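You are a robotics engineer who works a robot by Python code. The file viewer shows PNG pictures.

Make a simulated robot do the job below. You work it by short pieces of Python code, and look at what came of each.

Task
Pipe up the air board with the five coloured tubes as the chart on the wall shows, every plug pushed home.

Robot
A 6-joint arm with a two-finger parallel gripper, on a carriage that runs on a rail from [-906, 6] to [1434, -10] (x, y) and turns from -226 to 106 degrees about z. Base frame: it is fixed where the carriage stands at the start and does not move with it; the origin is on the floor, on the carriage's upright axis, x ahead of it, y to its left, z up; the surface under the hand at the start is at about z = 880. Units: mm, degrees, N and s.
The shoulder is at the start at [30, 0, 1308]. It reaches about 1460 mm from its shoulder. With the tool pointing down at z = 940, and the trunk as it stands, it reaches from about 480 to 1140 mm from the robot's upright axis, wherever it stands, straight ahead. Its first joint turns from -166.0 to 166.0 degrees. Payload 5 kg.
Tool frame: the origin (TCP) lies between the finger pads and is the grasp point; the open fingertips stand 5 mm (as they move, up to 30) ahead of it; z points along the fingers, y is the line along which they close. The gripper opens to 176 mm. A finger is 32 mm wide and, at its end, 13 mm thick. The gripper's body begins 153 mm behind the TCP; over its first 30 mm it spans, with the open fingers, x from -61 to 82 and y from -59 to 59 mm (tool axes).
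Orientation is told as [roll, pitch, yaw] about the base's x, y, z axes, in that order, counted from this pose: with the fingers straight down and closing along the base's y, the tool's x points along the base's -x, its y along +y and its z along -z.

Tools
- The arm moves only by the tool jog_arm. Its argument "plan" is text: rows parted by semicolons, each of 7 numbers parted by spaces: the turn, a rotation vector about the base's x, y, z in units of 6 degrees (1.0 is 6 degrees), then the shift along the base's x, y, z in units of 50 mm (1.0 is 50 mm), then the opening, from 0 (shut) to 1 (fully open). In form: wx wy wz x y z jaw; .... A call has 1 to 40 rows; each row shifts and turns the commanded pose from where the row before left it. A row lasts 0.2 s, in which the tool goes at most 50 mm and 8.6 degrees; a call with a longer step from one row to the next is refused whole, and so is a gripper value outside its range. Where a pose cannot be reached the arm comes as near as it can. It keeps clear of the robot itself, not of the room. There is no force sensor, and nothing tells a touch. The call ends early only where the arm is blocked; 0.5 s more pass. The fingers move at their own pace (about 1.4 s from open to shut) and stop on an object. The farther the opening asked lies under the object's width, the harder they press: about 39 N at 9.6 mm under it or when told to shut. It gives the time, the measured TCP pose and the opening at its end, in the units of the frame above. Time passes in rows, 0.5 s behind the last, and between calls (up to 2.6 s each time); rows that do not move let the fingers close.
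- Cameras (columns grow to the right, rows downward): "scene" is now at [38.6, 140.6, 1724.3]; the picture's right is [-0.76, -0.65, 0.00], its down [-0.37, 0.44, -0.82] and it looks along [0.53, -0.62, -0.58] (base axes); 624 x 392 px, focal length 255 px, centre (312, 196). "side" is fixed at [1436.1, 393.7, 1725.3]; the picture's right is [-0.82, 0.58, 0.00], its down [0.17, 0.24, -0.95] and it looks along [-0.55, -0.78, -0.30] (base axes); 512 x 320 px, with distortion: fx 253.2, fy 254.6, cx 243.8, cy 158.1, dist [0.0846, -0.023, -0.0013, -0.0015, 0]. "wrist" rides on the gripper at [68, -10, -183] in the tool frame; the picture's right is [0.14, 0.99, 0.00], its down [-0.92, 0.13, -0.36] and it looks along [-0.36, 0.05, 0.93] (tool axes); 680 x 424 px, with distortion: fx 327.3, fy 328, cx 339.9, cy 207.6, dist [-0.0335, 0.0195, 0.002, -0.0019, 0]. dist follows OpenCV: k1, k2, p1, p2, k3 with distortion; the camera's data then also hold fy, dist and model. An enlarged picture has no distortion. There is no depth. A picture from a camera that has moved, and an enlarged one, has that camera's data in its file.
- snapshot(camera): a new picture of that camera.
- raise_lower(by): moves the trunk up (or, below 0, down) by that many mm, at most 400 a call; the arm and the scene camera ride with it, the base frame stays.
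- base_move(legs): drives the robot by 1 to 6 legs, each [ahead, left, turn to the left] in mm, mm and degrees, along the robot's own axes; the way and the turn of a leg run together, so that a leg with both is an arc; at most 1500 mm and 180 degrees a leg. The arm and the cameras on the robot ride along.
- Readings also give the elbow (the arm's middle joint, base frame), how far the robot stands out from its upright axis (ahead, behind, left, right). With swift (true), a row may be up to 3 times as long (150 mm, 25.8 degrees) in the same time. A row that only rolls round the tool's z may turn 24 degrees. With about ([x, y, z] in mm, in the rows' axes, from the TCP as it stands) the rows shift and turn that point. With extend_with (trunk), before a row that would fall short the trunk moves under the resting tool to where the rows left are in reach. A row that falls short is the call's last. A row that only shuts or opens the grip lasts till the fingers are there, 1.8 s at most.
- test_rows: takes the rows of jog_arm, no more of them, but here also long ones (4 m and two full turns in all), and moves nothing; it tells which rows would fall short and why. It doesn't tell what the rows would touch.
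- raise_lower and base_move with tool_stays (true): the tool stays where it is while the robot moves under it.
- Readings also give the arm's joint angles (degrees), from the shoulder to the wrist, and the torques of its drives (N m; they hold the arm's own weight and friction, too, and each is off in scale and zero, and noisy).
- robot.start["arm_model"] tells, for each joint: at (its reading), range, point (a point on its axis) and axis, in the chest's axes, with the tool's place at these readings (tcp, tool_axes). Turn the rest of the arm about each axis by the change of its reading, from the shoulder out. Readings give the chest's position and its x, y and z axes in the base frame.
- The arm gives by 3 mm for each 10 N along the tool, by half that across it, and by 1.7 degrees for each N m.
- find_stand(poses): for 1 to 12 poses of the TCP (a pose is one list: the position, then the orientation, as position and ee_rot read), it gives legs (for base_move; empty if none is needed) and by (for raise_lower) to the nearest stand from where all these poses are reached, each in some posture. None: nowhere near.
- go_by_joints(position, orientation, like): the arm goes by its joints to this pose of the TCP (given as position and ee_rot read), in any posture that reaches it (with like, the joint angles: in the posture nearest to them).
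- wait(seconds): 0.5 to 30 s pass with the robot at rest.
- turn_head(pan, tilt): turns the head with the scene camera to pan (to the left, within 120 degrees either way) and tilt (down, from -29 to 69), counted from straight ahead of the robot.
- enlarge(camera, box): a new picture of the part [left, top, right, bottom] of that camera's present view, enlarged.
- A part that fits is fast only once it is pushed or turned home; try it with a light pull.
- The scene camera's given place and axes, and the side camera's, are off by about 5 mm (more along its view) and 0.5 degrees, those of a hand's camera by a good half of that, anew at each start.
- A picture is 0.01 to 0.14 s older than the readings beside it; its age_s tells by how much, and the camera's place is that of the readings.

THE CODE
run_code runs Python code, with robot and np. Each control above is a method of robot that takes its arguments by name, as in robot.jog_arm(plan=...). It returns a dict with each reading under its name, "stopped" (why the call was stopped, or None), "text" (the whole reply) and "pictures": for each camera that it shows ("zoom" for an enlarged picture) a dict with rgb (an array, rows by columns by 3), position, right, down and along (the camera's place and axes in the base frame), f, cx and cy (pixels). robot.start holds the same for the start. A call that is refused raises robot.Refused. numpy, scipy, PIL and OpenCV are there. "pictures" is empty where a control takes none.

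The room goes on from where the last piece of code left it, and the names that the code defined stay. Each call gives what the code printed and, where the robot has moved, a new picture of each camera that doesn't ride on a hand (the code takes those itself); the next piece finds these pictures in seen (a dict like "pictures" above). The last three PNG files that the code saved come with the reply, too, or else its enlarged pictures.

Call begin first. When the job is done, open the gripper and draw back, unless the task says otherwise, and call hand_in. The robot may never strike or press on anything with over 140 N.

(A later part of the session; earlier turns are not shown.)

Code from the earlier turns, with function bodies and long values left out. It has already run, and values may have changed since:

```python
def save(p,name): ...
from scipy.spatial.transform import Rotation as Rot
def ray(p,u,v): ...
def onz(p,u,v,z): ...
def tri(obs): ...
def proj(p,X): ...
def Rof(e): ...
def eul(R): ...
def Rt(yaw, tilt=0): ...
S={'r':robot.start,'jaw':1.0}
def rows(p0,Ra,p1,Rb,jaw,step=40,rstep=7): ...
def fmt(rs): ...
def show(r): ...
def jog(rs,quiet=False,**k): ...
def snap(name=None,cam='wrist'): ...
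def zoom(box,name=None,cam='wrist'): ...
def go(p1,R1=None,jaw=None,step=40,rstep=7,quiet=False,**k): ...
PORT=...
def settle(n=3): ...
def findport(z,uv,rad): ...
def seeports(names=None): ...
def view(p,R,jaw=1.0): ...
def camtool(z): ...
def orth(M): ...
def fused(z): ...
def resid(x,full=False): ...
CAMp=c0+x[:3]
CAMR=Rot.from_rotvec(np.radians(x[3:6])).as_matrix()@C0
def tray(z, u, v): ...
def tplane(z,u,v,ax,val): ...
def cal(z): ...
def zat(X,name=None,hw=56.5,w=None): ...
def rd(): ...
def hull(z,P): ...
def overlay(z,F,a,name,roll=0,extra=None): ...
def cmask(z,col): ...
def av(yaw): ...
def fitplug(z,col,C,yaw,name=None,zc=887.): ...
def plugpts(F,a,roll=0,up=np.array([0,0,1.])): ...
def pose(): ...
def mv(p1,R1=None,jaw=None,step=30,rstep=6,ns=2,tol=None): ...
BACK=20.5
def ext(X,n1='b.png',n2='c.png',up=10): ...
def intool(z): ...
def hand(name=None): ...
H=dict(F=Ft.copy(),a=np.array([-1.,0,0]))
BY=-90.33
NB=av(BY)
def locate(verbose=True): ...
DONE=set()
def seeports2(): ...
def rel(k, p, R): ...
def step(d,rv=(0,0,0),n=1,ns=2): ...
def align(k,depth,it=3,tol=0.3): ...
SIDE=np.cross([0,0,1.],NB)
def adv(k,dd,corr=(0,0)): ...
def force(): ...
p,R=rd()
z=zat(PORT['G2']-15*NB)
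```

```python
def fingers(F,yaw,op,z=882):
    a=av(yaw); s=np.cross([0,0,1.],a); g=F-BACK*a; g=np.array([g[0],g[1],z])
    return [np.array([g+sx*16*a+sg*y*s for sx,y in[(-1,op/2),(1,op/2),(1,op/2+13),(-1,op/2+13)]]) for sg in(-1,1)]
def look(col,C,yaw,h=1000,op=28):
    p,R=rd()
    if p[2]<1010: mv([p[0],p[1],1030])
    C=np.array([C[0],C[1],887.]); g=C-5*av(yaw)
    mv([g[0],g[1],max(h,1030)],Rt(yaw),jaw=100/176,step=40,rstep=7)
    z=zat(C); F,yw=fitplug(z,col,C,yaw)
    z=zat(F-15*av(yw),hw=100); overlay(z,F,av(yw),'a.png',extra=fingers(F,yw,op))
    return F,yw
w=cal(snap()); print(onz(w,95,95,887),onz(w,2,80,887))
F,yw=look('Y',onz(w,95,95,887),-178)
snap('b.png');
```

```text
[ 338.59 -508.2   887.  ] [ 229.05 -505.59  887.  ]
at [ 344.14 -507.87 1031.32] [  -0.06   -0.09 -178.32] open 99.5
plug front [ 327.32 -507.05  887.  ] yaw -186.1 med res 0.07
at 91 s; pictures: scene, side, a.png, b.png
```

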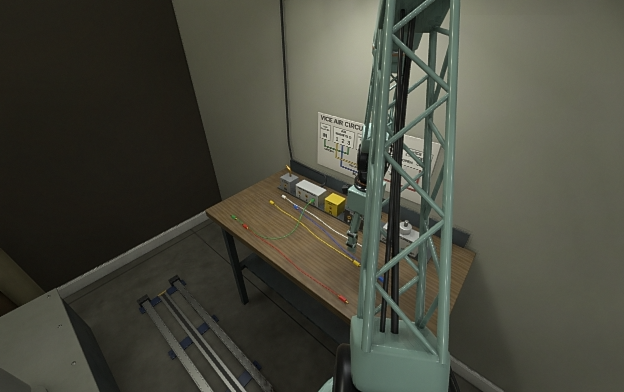

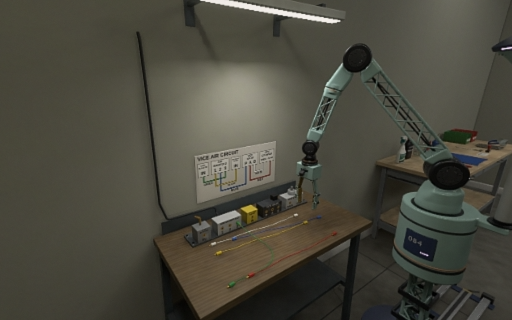

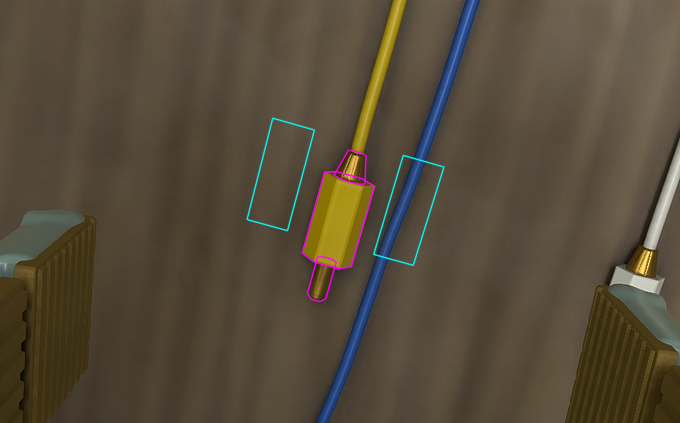

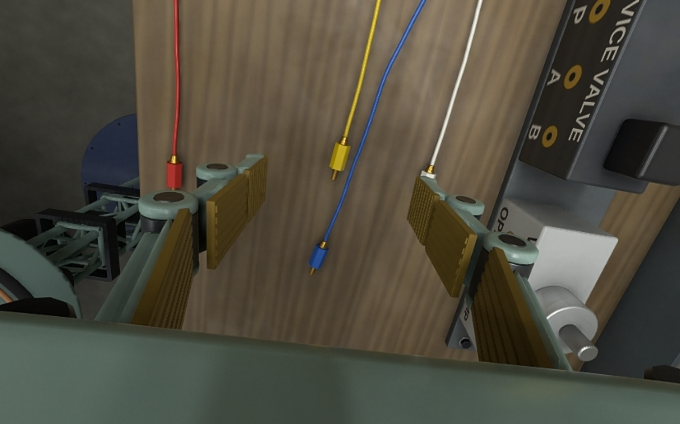

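```python
def pick(col,F,yw,op=30,zg=910.3,name='b.png'):
    g=F-BACK*av(yw)
    mv([g[0],g[1],935],Rt(yw),op/176,tol=1.2)
    z=zat(F-13*av(yw)); F,yw=fitplug(z,col,F-13*av(yw),yw)
    g=F-BACK*av(yw); tq0=np.array(S['r']['joint torques'])
    p1,R=mv([g[0],g[1],zg],Rt(yw),step=10,tol=1.2)
    z=zat(F-13*av(yw)); F,yw=fitplug(z,col,F-13*av(yw),yw)
    Ft=R.T@(F-p1); print('in tool',Ft,'dtq',np.array(S['r']['joint torques'])-tq0)
    S['jaw']=0.0; settle(1); settle(2); p2,R=rd(); print('closed',S['r']['opening'],p2)
    # keep the plug on the camera ray, with the height from both readings
    zt=((p1[2]+p2[2])/2+zg)/2-887 if abs(p1[2]-zg)<1.5 else (p1[2]+p2[2])/2-887
    Ft=CAMp+(Ft-CAMp)*(zt-CAMp[2])/(Ft[2]-CAMp[2]); Ft[1]=0.1
    H.update(F=Ft,a=np.array([-1.,0,0])); print('H',Ft)
    hand(name); return F,yw
FY,yY=F,yw
F,yw=look('B',[222,-506],-186)
pick('B',F,yw);
```

```text
at [ 226.29 -507.46 1029.77] [ -0.15   0.23 174.1 ] open 100.3
plug front [ 208.73 -502.07  887.  ] yaw -192.1 med res 0.05
at [ 228.14 -505.74  934.47] [ -0.05   0.17 168.02] open 29.4
plug front [ 209.67 -500.78  887.  ] yaw -192.0 med res 0.07
at [ 229.55 -505.03  910.89] [ -0.07   0.05 168.04] open 29.4
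plug front [ 208.34 -501.4   887.  ] yaw -192.0 med res 0.04
in tool [-21.53   0.87  23.87] dtq [ 0.38 -1.12 -0.42  1.24 -0.17  0.03  0.05]
closed 15.7 [ 229.55 -505.13  910.74]
H [-21.4    0.1   23.56]
at 97 s; pictures: scene, side, a.png, b.png
```

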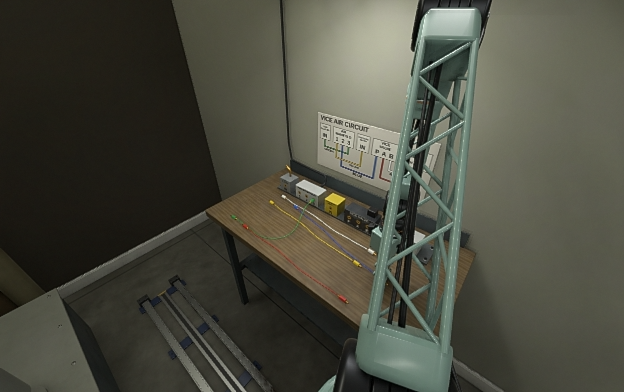

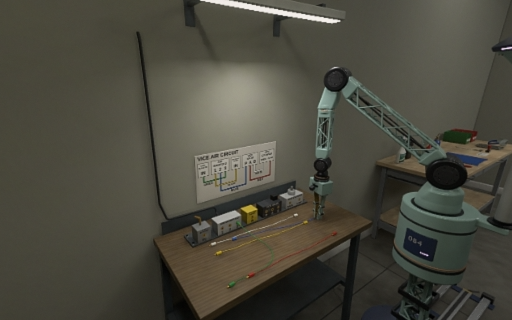

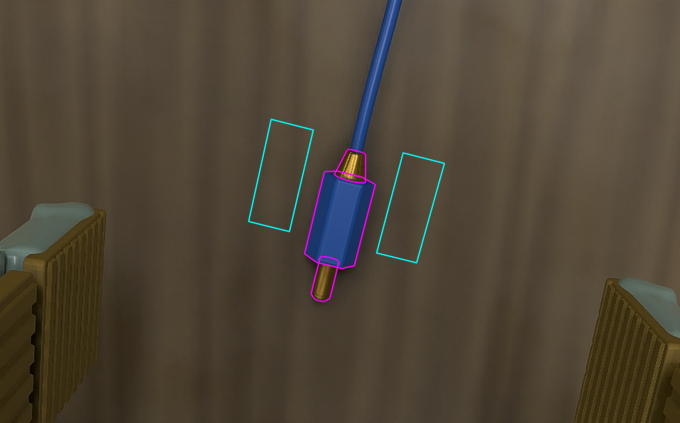

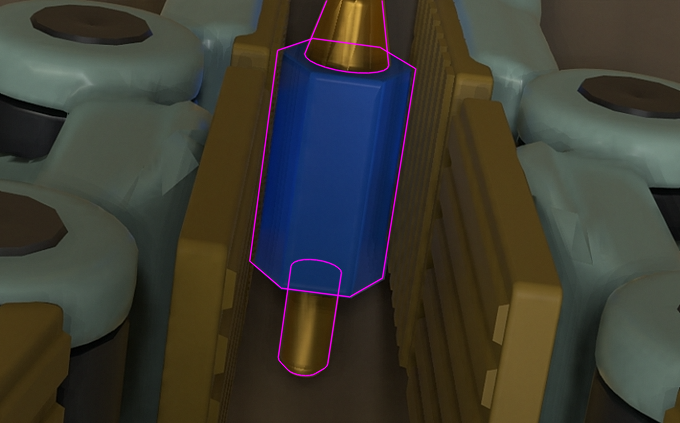

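```python
def release(op=30,up=70):
    S['jaw']=op/176; settle(1); settle(1)
    p,R=rd(); mv(p+[0,0,up],step=20)
p,R=rd()
mv(p+[0,0,20],step=10)
mv([222,-552,930],Rt(174),step=15)
mv([222,-552,911],step=10)
release()
F,yw=look('Y',FY-13*av(yY),yY)
snap('b.png');
```

```text
at [ 230.42 -504.45  930.02] [ -0.05   0.   168.06] open 15.7
at [ 221.6  -551.83  931.1 ] [  0.32  -0.16 173.91] open 15.7
at [ 222.19 -552.61  909.8 ] [  0.23  -0.17 173.96] open 15.7
at [ 222.28 -552.01  979.34] [ -0.06   0.05 174.  ] open 30.0
at [ 221.23 -552.56 1029.38] [  0.    -0.01 174.  ] open 30.0
at [ 344.65 -507.93 1031.94] [  0.22  -0.32 173.81] open 99.8
plug front [ 327.53 -507.26  887.  ] yaw -186.0 med res 0.12
at 106 s; pictures: scene, side, a.png, b.png
```

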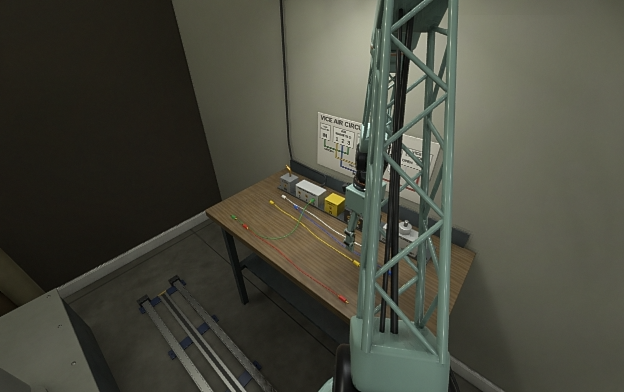

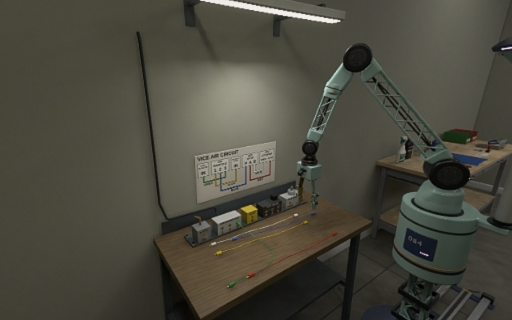

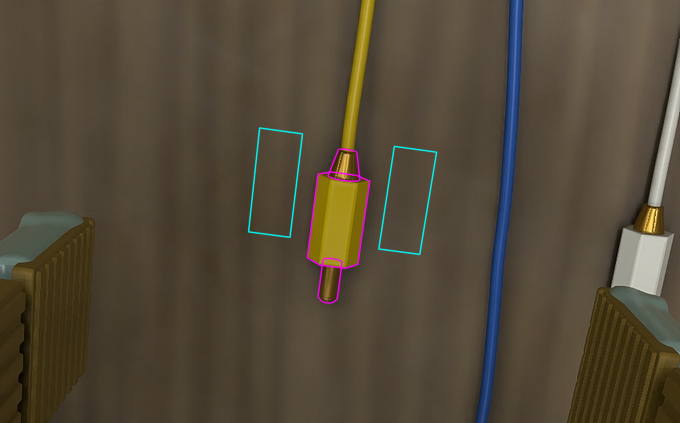

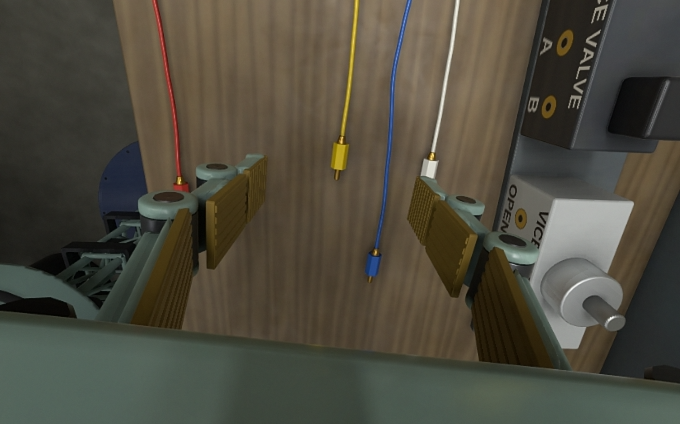

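```python
pick('Y',F,yw,name='a.png')
p,R=rd()
mv([p[0]+5,p[1]-5,965],step=15)
mv([440,-590,975],Rt(-130),step=15)
mv([609.5,-622,972],Rt(BY),step=20)
w=snap('b.png')
align('Y2',-5); hand('c.png');
```

```text
at [ 348.2  -508.48  935.23] [ -0.11   0.31 174.08] open 30.1
plug front [ 326.49 -507.21  887.  ] yaw -186.2 med res 0.08
at [ 345.88 -509.28  909.24] [  0.33  -0.06 173.53] open 30.1
plug front [ 327.25 -507.07  887.  ] yaw -186.2 med res 0.06
in tool [-18.73  -0.23  22.26] dtq [-0.69 -1.37 -0.07  0.37  0.16  0.08 -0.04]
closed 16.1 [ 345.79 -509.38  909.22]
H [-18.94   0.1   22.77]
at [ 351.07 -516.05  965.62] [  0.22  -0.05 173.6 ] open 16.1
at [ 439.45 -588.81  973.95] [  -0.08   -0.06 -129.79] open 16.1
at [ 609.58 -622.6   972.61] [  0.17  -0.03 -90.75] open 16.1
  ports ['Y1', 'B1', 'Y2', 'B2', 'R1', 'W1'] corr [ 0.06  0.64 -0.19  0.01 -0.04 -0.05] px 0.03
  tip rel [ -0.3  -35.36  19.43] ang [-0.48  0.02]
  ports ['Y1', 'B1', 'B2', 'R1', 'W1'] corr [-0.46  0.1  -0.19  0.    0.04 -0.07] px 0.03
  tip rel [ 0.85 -5.39  0.02] ang [0.07 0.17]
  ports ['Y1', 'B1', 'B2', 'R1', 'W1'] corr [ 0.68  0.56 -0.44  0.01  0.01 -0.02] px 0.03
  tip rel [-0.08 -4.49  0.61] ang [ 0.09 -0.24]
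  ports ['Y1', 'B1', 'B2', 'R1', 'W1'] corr [ 0.97  0.5   0.21 -0.   -0.06  0.03] px 0.05
  tip rel [-0.01 -4.52 -0.38] ang [ 0.09 -0.23]
at 121 s; pictures: scene, side, a.png, b.png, c.png
```

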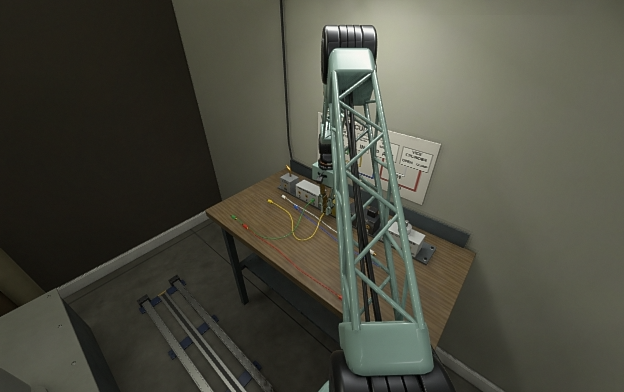

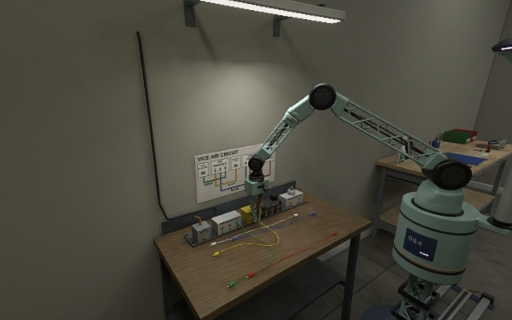

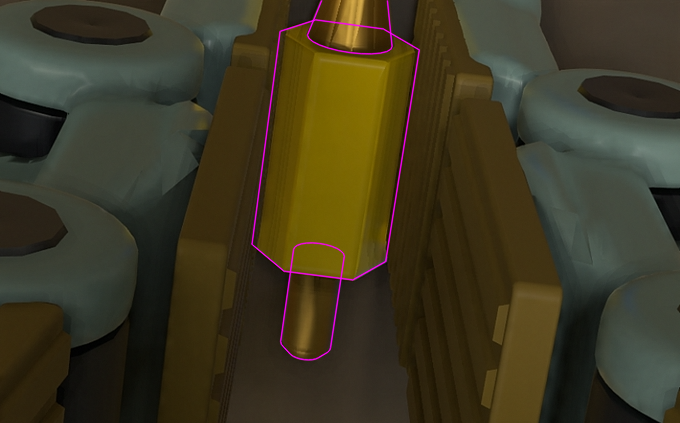

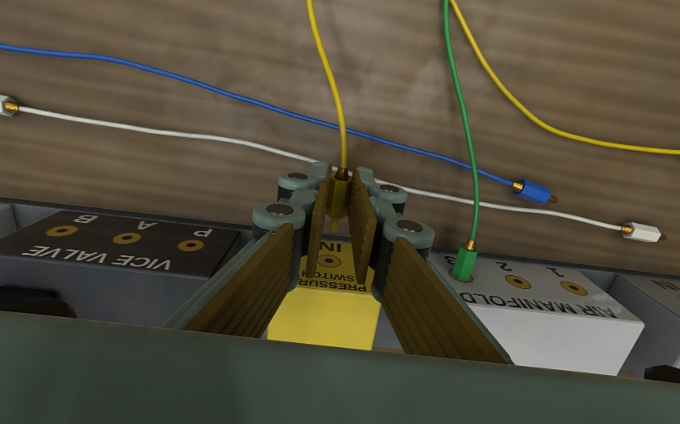

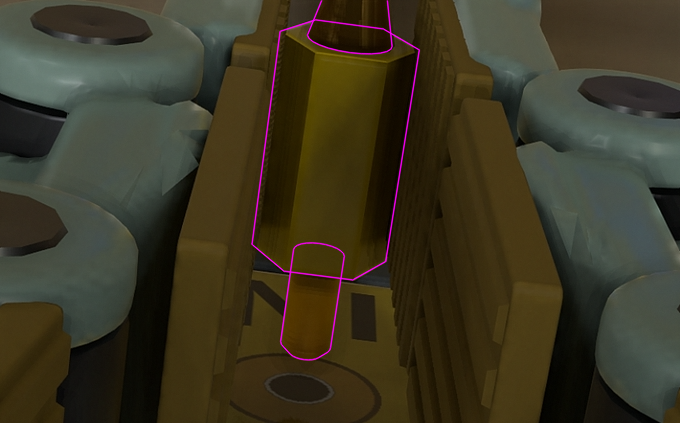

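```python
def adv(k,dd,corr=(0,0)):
    step(dd*NB+corr[0]*SIDE+np.array([0,0,corr[1]]),n=max(1,int(abs(dd)/2)))
    p,R=locate(False); d,an=rel(k,p,R); print('adv %.1f'%dd,'tip',d,'ang',an,'F %.1f'%force(),'n',len(S['o'])); return d
def force():
    # push toward the board from the wrist and first-joint torques, by the arm's Jacobian
    r=S['r']; am=robot.start['arm_model']; q=np.array(r['joint angles'])-np.array(am['at'])
    Rm=np.eye(3); t=np.zeros(3); axs=[];pts=[]
    for i in range(7):
        a=np.array(am['axis'][i]); pt=np.array(am['point'][i])
        axs.append(Rm@a); pts.append(Rm@pt+t)
        if np.linalg.norm(a)>0:
            Ri=Rot.from_rotvec(np.radians(q[i])*a).as_matrix(); t=t+Rm@(pt-Ri@pt); Rm=Rm@Ri
    tip=Rm@(np.array(am['tcp'])+[0,0,-23])+t
    J=np.array([np.cross(a,tip-p)/1000 for a,p in zip(axs,pts)])@np.array(r['chest axes'])
    dt=np.array(r['joint torques'])-S['tq0']; w=np.array([1,0.6,0,0.8,2,2,0])
    f=np.linalg.lstsq(J*w[:,None],dt*w,rcond=None)[0]; S['f']=f
    return f@NB
def insert(k,name='a.png'):
    S['tq0']=np.array(S['r']['joint torques'])
    p,R=locate(False); d,an=rel(k,p,R); DONE.add(k)
    d=adv(k,-1.5-d[1],(-0.7*d[0],-0.7*d[2]))
    d=adv(k,3.5,(-0.7*d[0],-0.7*d[2]))
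    if d[1]<0.8 and force()>3: print('NOT IN'); hand(name); return False
    last=d[1]
    for i in range(12):
        d=adv(k,3.0 if force()<12 else 2.0)
        if force()>20: break
    hand(name)
    if d[1]<12.3: print('SHORT'); return False
    top=d[1]
    d=adv(k,-force()/3.2)
    for i in range(4):
        d=adv(k,-1.5)
        if force()<-4.5 or d[1]<top-1: break
    ok=d[1]>top-0.6; print('HELD' if ok else 'LOOSE',top,d[1])
    d=adv(k,2.0-force()/3.2)
    return ok
def finish(k,name='b.png',op=30):
    S['jaw']=op/176; settle(1); settle(1)
    p,R=rd(); mv(p+[0,2,75],step=20)
    p,R=locate(False); z=zat(PORT[k]-15*NB-S.get('off',0)); C=R@CAMR; z.update(position=p+R@CAMp,right=C[:,0],down=C[:,1],along=C[:,2]); overlay(z,PORT[k],NB,name)
BACK=21.3
ok=insert('Y2')
if ok: finish('Y2')
```

```text
adv 3.0 tip [-0.28 -2.63 -0.51] ang [ 0.09 -0.32] F 0.3 n 5
adv 3.5 tip [0.03 1.13 0.16] ang [ 0.09 -0.27] F 0.1 n 5
adv 3.0 tip [ 0.01  3.54 -0.4 ] ang [ 0.1 -0.2] F 1.3 n 5
adv 3.0 tip [ 0.    6.19 -0.39] ang [ 0.08 -0.5 ] F 2.8 n 5
adv 3.0 tip [ 0.04  7.9  -0.45] ang [ 0.01 -0.55] F 6.9 n 5
adv 3.0 tip [ 0.01  9.14 -0.47] ang [ 0.03 -0.74] F 10.9 n 5
adv 3.0 tip [ 0.   12.61 -0.5 ] ang [ 0.05 -0.76] F 9.0 n 5
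adv 3.0 tip [-0.03 13.44 -0.53] ang [ 0.02 -0.94] F 15.6 n 5
adv 2.0 tip [-0.01 13.43 -0.56] ang [-0.02 -1.08] F 21.4 n 5
adv -6.7 tip [ 0.   13.44 -0.44] ang [ 0.07 -0.42] F 5.0 n 5
adv -1.5 tip [-0.01 13.45 -0.46] ang [ 0.06 -0.39] F 0.8 n 5
adv -1.5 tip [-0.04 13.44 -0.47] ang [ 0.05 -0.29] F -2.4 n 5
adv -1.5 tip [-0.03 13.42 -0.43] ang [ 0.01 -0.13] F -6.6 n 5
HELD 13.431715873813037 13.417019306375671
adv 4.1 tip [-0.01 13.4  -0.43] ang [-0.01 -0.41] F 1.0 n 5
at [ 609.79 -670.58 1028.48] [  0.19   0.02 -90.29] open 30.1
at 134 s; pictures: scene, side, a.png, b.png
```

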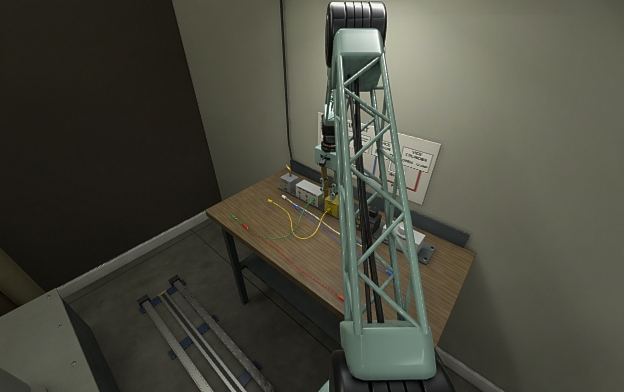

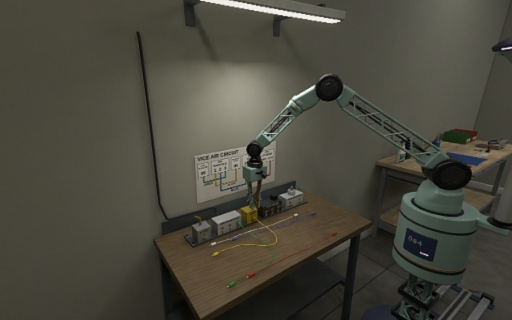

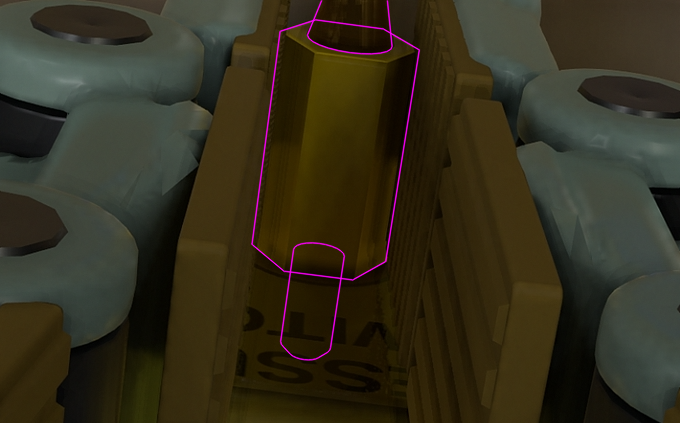

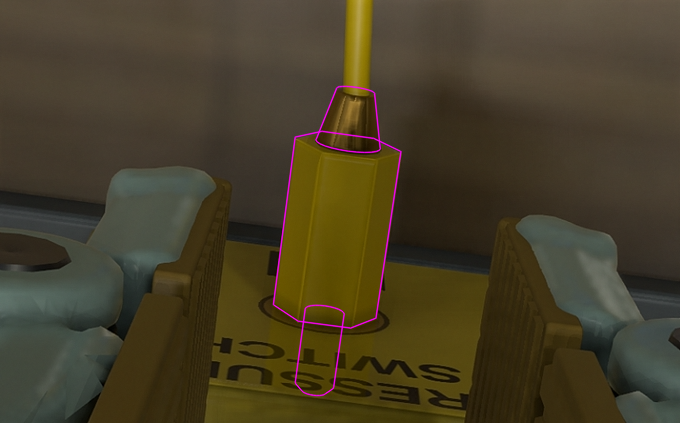

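```python
F,yw=look('B',[214,-551],-186)
pick('B',F,yw,name='b.png')
p,R=rd()
mv([p[0]+5,p[1]-5,965],step=15)
mv([330,-595,975],Rt(-130),step=15)
mv([499.5,-620,972],Rt(BY),step=20)
align('B2',-5,tol=0.4); hand('c.png');
```

```text
at [ 219.82 -550.38 1028.19] [ -0.11   0.64 173.83] open 99.8
plug front [ 200.87 -549.91  887.  ] yaw -185.9 med res 0.05
at [ 221.68 -551.83  935.28] [  0.01   0.17 174.72] open 30.5
plug front [ 200.58 -550.    887.  ] yaw -186.0 med res 0.05
at [ 222.36 -551.52  910.54] [ -0.15   0.12 174.15] open 30.5
plug front [ 201.1  -549.49  887.  ] yaw -186.0 med res 0.06
in tool [-21.41   0.2   23.5 ] dtq [-0.16 -1.53 -0.38  0.66 -0.12 -0.01  0.1 ]
closed 16.0 [ 222.22 -551.66  910.49]
H [-21.37   0.1   23.41]
at [ 226.59 -557.25  965.33] [ -0.13   0.14 174.12] open 16.0
at [ 330.21 -595.86  974.17] [   0.26   -0.29 -130.03] open 16.0
at [ 498.81 -619.81  971.95] [ -0.1    0.03 -90.24] open 16.0
  ports ['B1', 'B2', 'W1', 'W2'] corr [-0.    0.32  0.61 -0.    0.06 -0.01] px 0.04
  tip rel [ -0.96 -34.77  18.99] ang [ 0.08 -0.02]
  ports ['W1', 'W2'] corr [ 0.08 -0.06 -0.23  0.   -0.01  0.01] px 0.00
  tip rel [ 0.17 -5.02  0.34] ang [ 0.01 -0.07]
at 150 s; pictures: scene, side, a.png, b.png, c.png
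```

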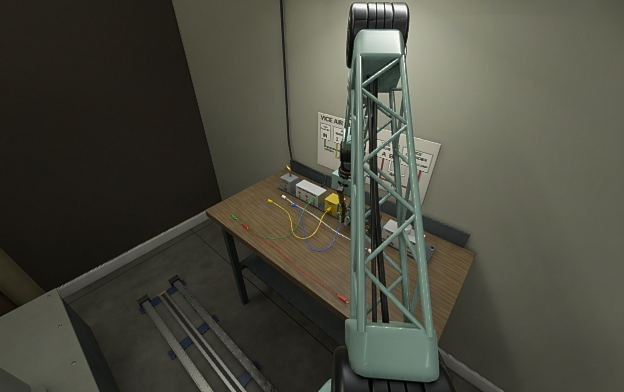

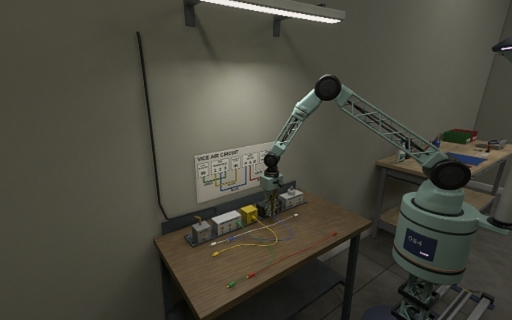

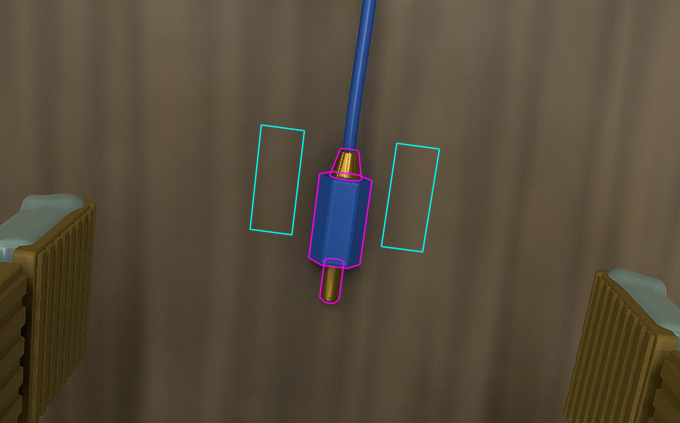

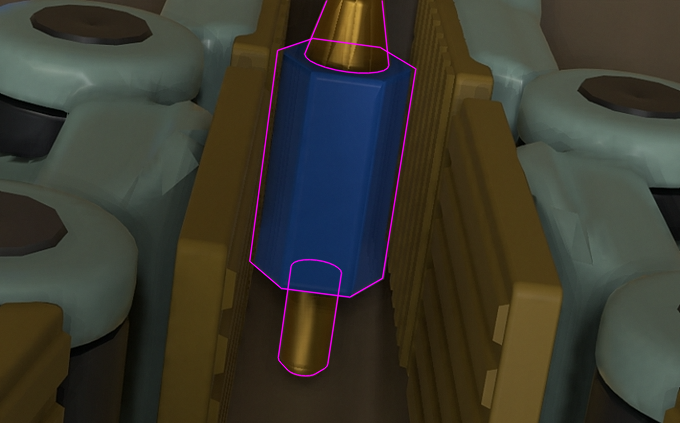

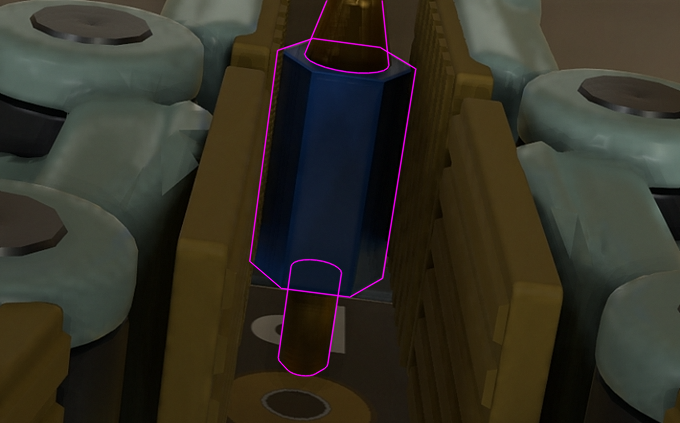

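```python
ok=insert('B2')
if ok:
    finish('B2')
    mv([600,-520,1200],Rt(BY),jaw=1.0,step=40)
    w=cal(snap('c.png'))
```

```text
adv 3.5 tip [ 0.4  -1.51  0.16] ang [ 0.01 -0.02] F 0.7 n 2
adv 3.5 tip [ 0.08  1.96 -0.56] ang [ 0.04 -0.12] F 0.6 n 2
adv 3.0 tip [ 0.06  3.86 -0.65] ang [ 0.08 -0.15] F 3.2 n 2
adv 3.0 tip [ 0.12  6.68 -0.53] ang [-0.03 -0.11] F 4.1 n 2
adv 3.0 tip [ 0.22  8.16 -0.17] ang [ 0.13 -0.43] F 8.6 n 2
adv 3.0 tip [ 0.21 10.43 -0.17] ang [ 0.07 -0.5 ] F 9.5 n 2
adv 3.0 tip [ 0.01 13.5  -0.75] ang [ 0.08 -0.48] F 10.1 n 2
adv 3.0 tip [ 0.11 13.42 -0.49] ang [ 0.07 -0.77] F 17.3 n 2
adv 2.0 tip [ 0.08 13.46 -0.61] ang [ 0.05 -1.  ] F 24.3 n 2
adv -7.6 tip [ 0.09 13.48 -0.41] ang [ 0.05 -0.26] F 4.9 n 2
adv -1.5 tip [ 0.12 13.38 -0.22] ang [ 0.03 -0.18] F 1.2 n 2
adv -1.5 tip [ 0.02 13.49 -0.58] ang [-0.05 -0.02] F -2.7 n 2
adv -1.5 tip [ 0.02 13.45 -0.43] ang [-0.14  0.18] F -6.2 n 2
HELD 13.462697924951183 13.448999098691019
adv 3.9 tip [ 0.01 13.47 -0.56] ang [-0.07 -0.11] F 3.8 n 2
at [ 499.25 -666.62 1029.22] [ -0.26   0.15 -90.32] open 30.5
at [ 600.55 -519.4  1199.59] [  0.02  -0.19 -90.06] open 176.1
at 165 s; pictures: scene, side, a.png, b.png, c.png
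```

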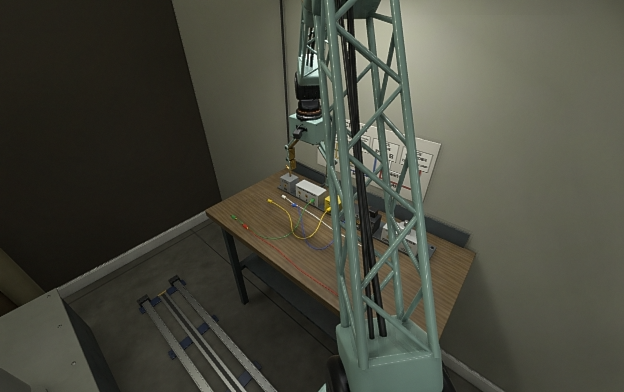

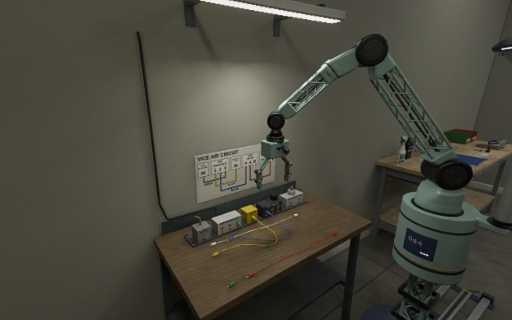

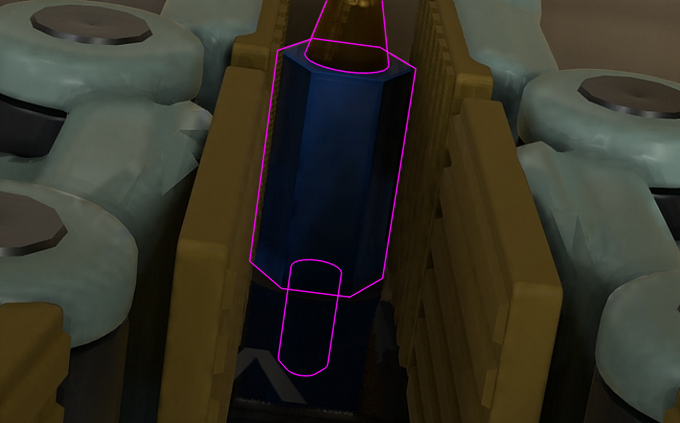

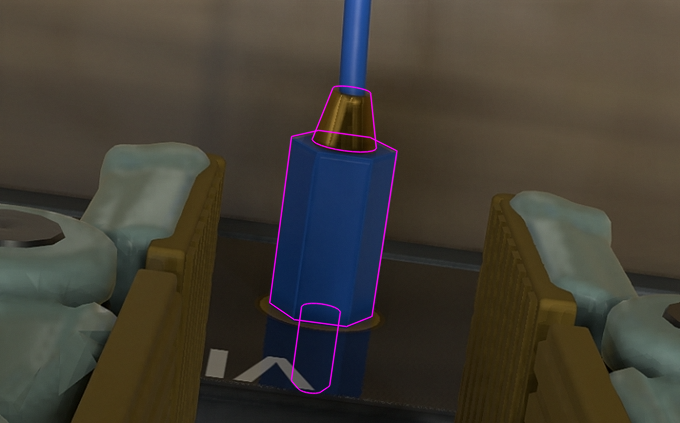

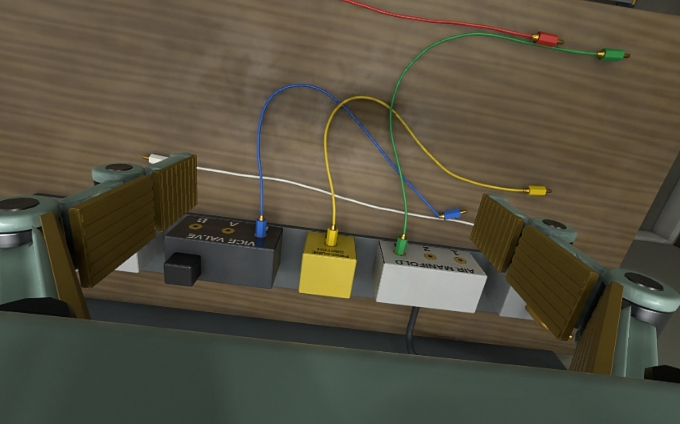

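```python
print(onz(w,159,159,887),onz(w,452,214,887),onz(w,537,190,887),onz(w,613,55,887),onz(w,547,39,887))
F,yw=look('W',onz(w,159,159,887),-185)
pick('W',F,yw,name='b.png')
p,R=rd()
mv([p[0]-10,p[1],930],step=10)
mv([150,-625,935],Rt(-180),step=15)
zoom([170,180,350,300],'c.png',cam='side');
```

```text
[ 327.44 -601.47  887.  ] [ 804.96 -629.61  887.  ] [ 932.95 -569.24  887.  ] [ 970.85 -361.04  887.  ] [ 870.37 -355.01  887.  ]
at [ 330.72 -603.15 1029.36] [  0.02   0.45 174.75] open 99.3
plug front [ 313.32 -602.82  887.  ] yaw -184.5 med res 0.08
at [ 333.78 -604.56  935.53] [ -0.04  -0.02 175.77] open 29.6
plug front [ 309.71 -598.69  887.  ] yaw -188.6 med res 0.80
at [ 329.88 -601.57  910.83] [  0.01  -0.25 171.2 ] open 29.6
plug front [ 311.98 -602.08  887.  ] yaw -182.7 med res 0.71
in tool [-17.5    3.24  23.9 ] dtq [-0.77 -0.01  0.19  0.24 -0.04  0.13  0.14]
closed 15.8 [ 330.18 -601.42  910.83]
H [-17.37   0.1   23.56]
at [ 321.13 -603.07  928.39] [ -0.01  -0.19 171.22] open 15.8
at [ 151.97 -623.96  936.17] [  -0.09   -0.26 -179.85] open 15.8
at 177 s; pictures: scene, side, a.png, b.png, c.png
```

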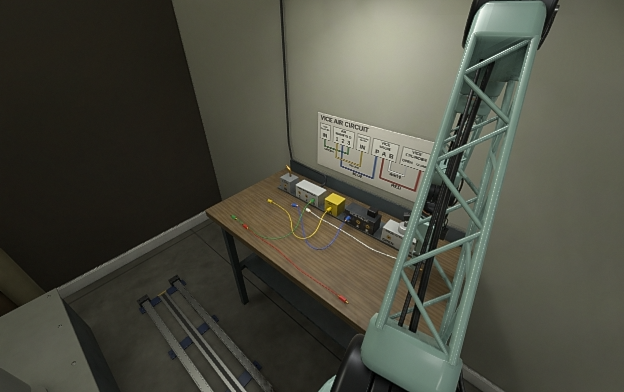

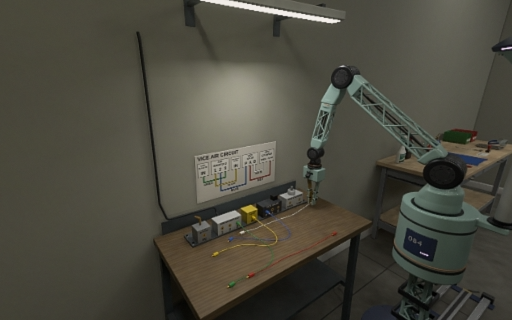

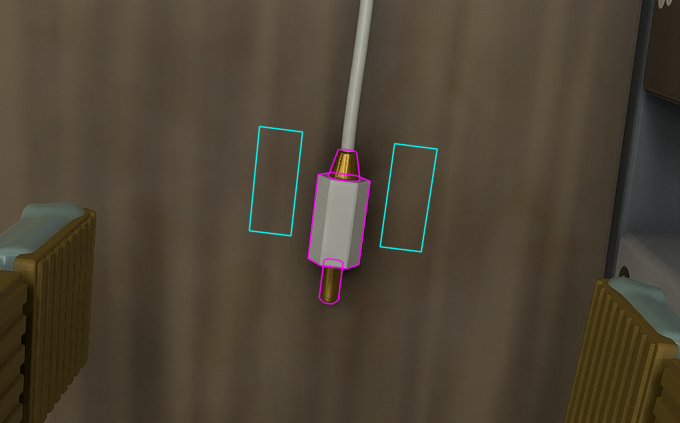

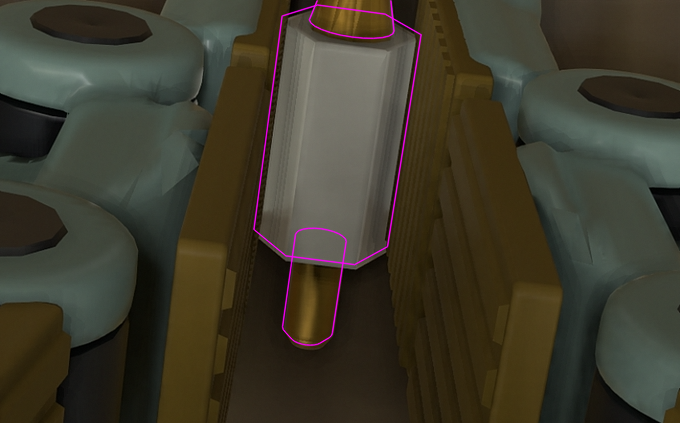

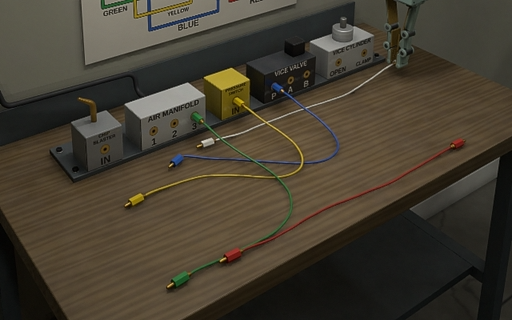

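```python
H['F']=np.array([-17.85,0.1,23.56])
mv([-20,-610,950],step=15)
mv([-165,-590,965],step=15)
hand('a.png')
zoom([200,175,380,285],'b.png',cam='side');
w=snap('c.png')
```

```text
at [ -21.4  -609.29  950.61] [  -0.04   -0.15 -179.86] open 15.8
at [-164.4  -590.42  964.9 ] [   0.02   -0.21 -179.85] open 15.8
at 182 s; pictures: scene, side, a.png, b.png, c.png
```

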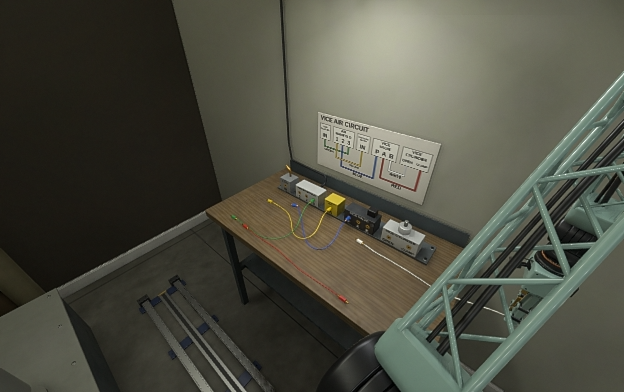

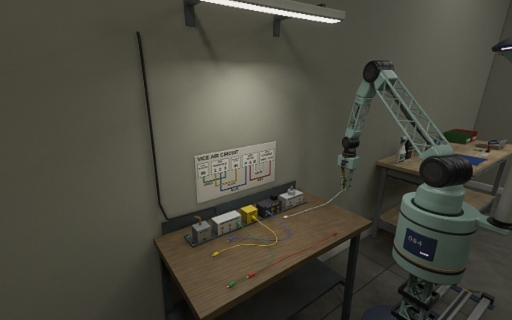

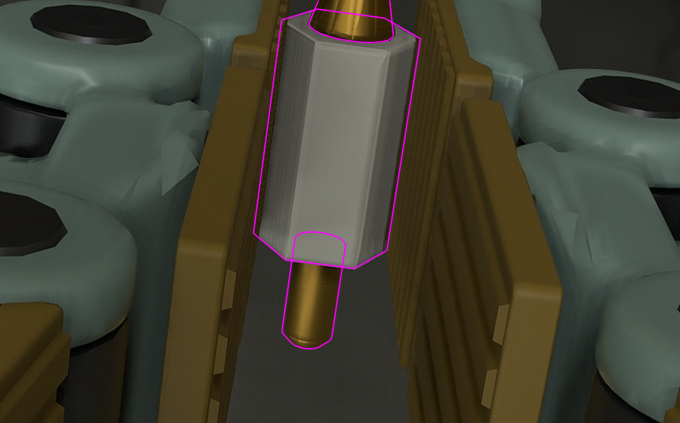

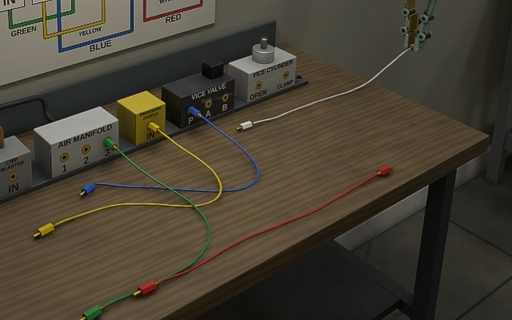

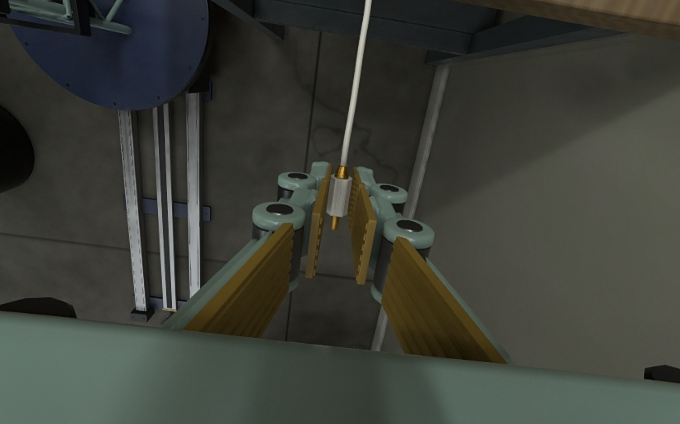

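```python
mv([-70,-590,975],Rt(-135),step=12,rstep=5)
mv([100,-600,980],Rt(-100),step=15)
zoom([200,175,380,285],'a.png',cam='side');
mv([294.2,-618,972],Rt(BY),step=15)
zoom([200,175,380,285],'b.png',cam='side');
align('W2',-5,tol=0.4); hand('c.png');
```

```text
at [ -70.32 -590.9   974.83] [   0.54    0.23 -135.42] open 15.8
at [  98.97 -600.05  979.54] [ -0.11  -0.21 -99.98] open 15.8
at [ 292.33 -617.86  972.22] [ -0.11   0.08 -90.1 ] open 15.8
  ports ['R1', 'W1', 'W2', 'R2'] corr [ 1.47 -0.65 -0.45  0.    0.08  0.04] px 0.05
  tip rel [ -0.63 -38.08  18.32] ang [ 0.27 -0.08]
  ports ['R1', 'W2', 'R2'] corr [-0.26 -0.06 -0.41  0.    0.01 -0.03] px 0.01
  tip rel [ 0.91 -5.45  0.71] ang [0.28 0.01]
  ports ['R1', 'W2', 'R2'] corr [ 0.1  -0.01  0.17 -0.    0.01 -0.02] px 0.01
  tip rel [-0.22 -4.75 -0.27] ang [ 0.28 -0.09]
at 193 s; pictures: scene, side, a.png, b.png, c.png
```

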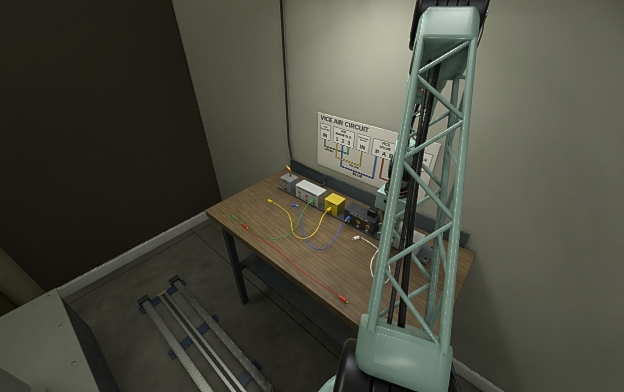

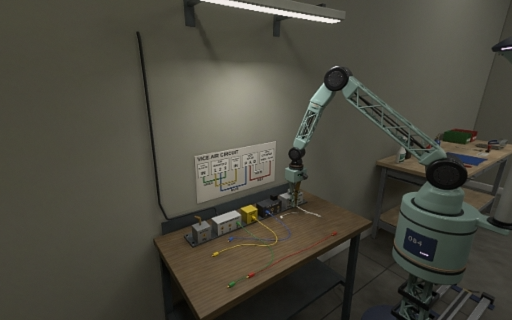

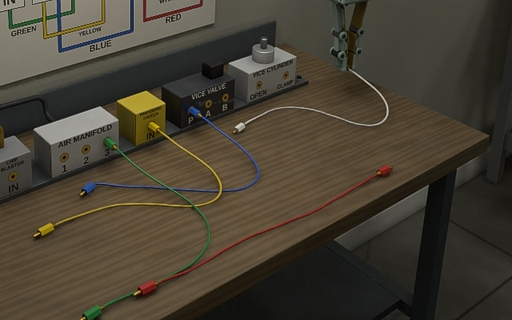

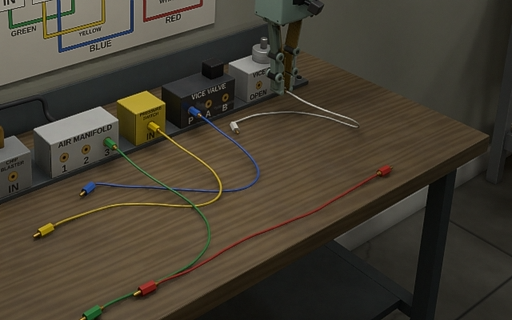

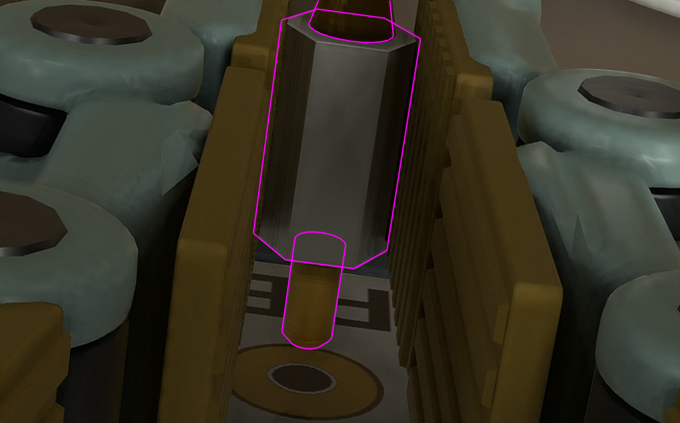

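```python
ok=insert('W2')
if ok:
    finish('W2')
    mv([380,-540,1120],Rt(BY),jaw=1.0,step=40)
    w=cal(snap('c.png'))
```

```text
adv 3.3 tip [-0.51 -1.9  -0.34] ang [ 0.26 -0.1 ] F -0.0 n 2
adv 3.5 tip [-0.28  1.87 -0.31] ang [ 0.3  -0.09] F 0.3 n 2
adv 3.0 tip [-0.06  3.79 -0.44] ang [ 0.36 -0.26] F 2.7 n 2
adv 3.0 tip [-0.09  6.77 -0.52] ang [ 0.27 -0.2 ] F 4.3 n 3
adv 3.0 tip [-0.11  8.49 -0.53] ang [ 0.41 -0.45] F 8.7 n 3
adv 3.0 tip [-0.1   9.48 -0.53] ang [ 0.38 -0.62] F 11.9 n 3
adv 3.0 tip [-0.07 13.39 -0.55] ang [ 0.36 -0.49] F 10.5 n 3
adv 3.0 tip [-0.07 13.43 -0.61] ang [ 0.35 -0.89] F 17.2 n 3
adv 2.0 tip [-0.09 13.45 -0.65] ang [ 0.36 -0.97] F 21.1 n 3
adv -6.6 tip [-0.08 13.46 -0.5 ] ang [ 0.32 -0.21] F 5.3 n 3
adv -1.5 tip [-0.1  13.47 -0.55] ang [ 0.28 -0.14] F 0.9 n 3
adv -1.5 tip [-0.09 13.46 -0.54] ang [0.23 0.03] F -3.1 n 3
adv -1.5 tip [-0.09 13.43 -0.52] ang [0.19 0.12] F -6.9 n 3
HELD 13.44938206791964 13.429417291941387
adv 4.2 tip [-0.09 13.4  -0.57] ang [ 0.34 -0.25] F 3.8 n 3
at [ 294.33 -668.5  1029.08] [ -0.05   0.24 -89.99] open 30.4
at [ 378.97 -540.65 1120.25] [ -0.56  -0.37 -90.41] open 176.0
at 208 s; pictures: scene, side, a.png, b.png, c.png
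```

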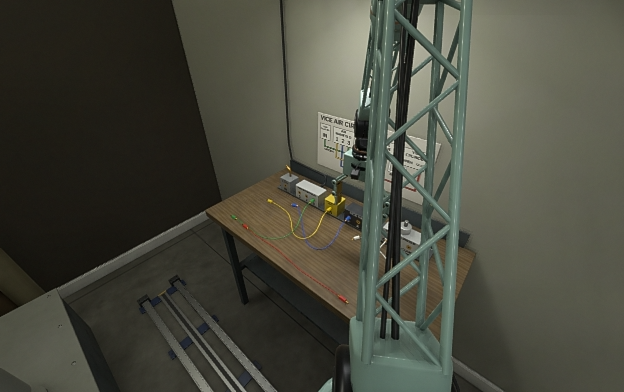

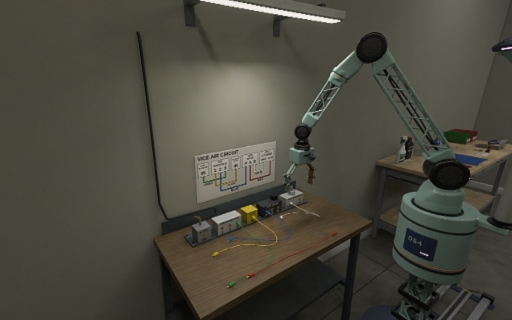

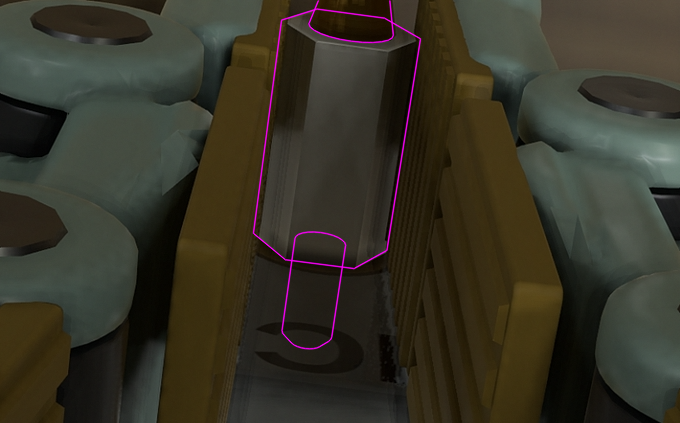

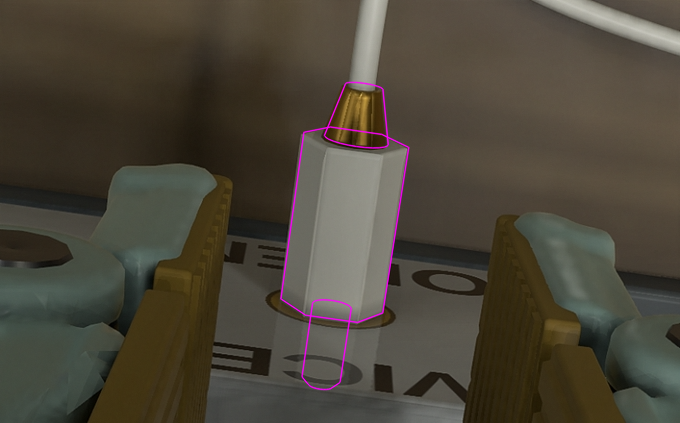

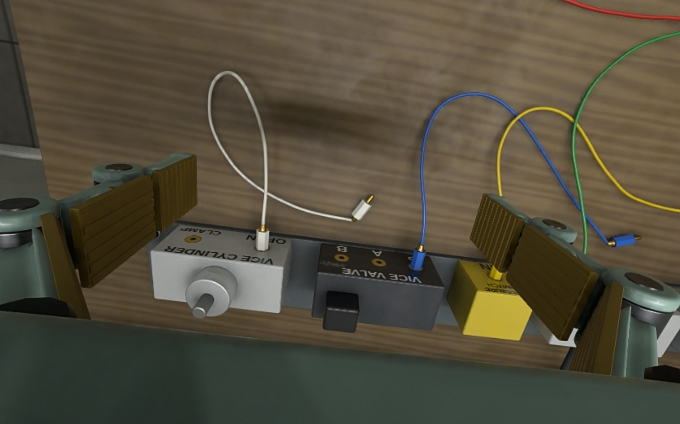

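```python
a=onz(w,354,220,887); b=onz(w,373,195,887); yw0=np.degrees(np.arctan2(*(b-a)[1::-1])); C=onz(w,362,209,887); print(C,yw0)
z=zat(C,w=w); F,yw=fitplug(z,'W',C,yw0,'b.png')
F,yw=look('W',F-13*av(yw),yw)
snap('c.png');
```

```text
[ 420.25 -633.6   887.  ] 63.18219005889507
plug front [ 425.66 -622.88  887.  ] yaw 61.8 med res 0.07
at [ 416.11 -639.27 1028.98] [ 0.19  0.01 61.95] open 99.7
plug front [ 425.24 -620.48  887.  ] yaw 61.8 med res 0.06
at 213 s; pictures: scene, side, b.png, a.png, c.png
```

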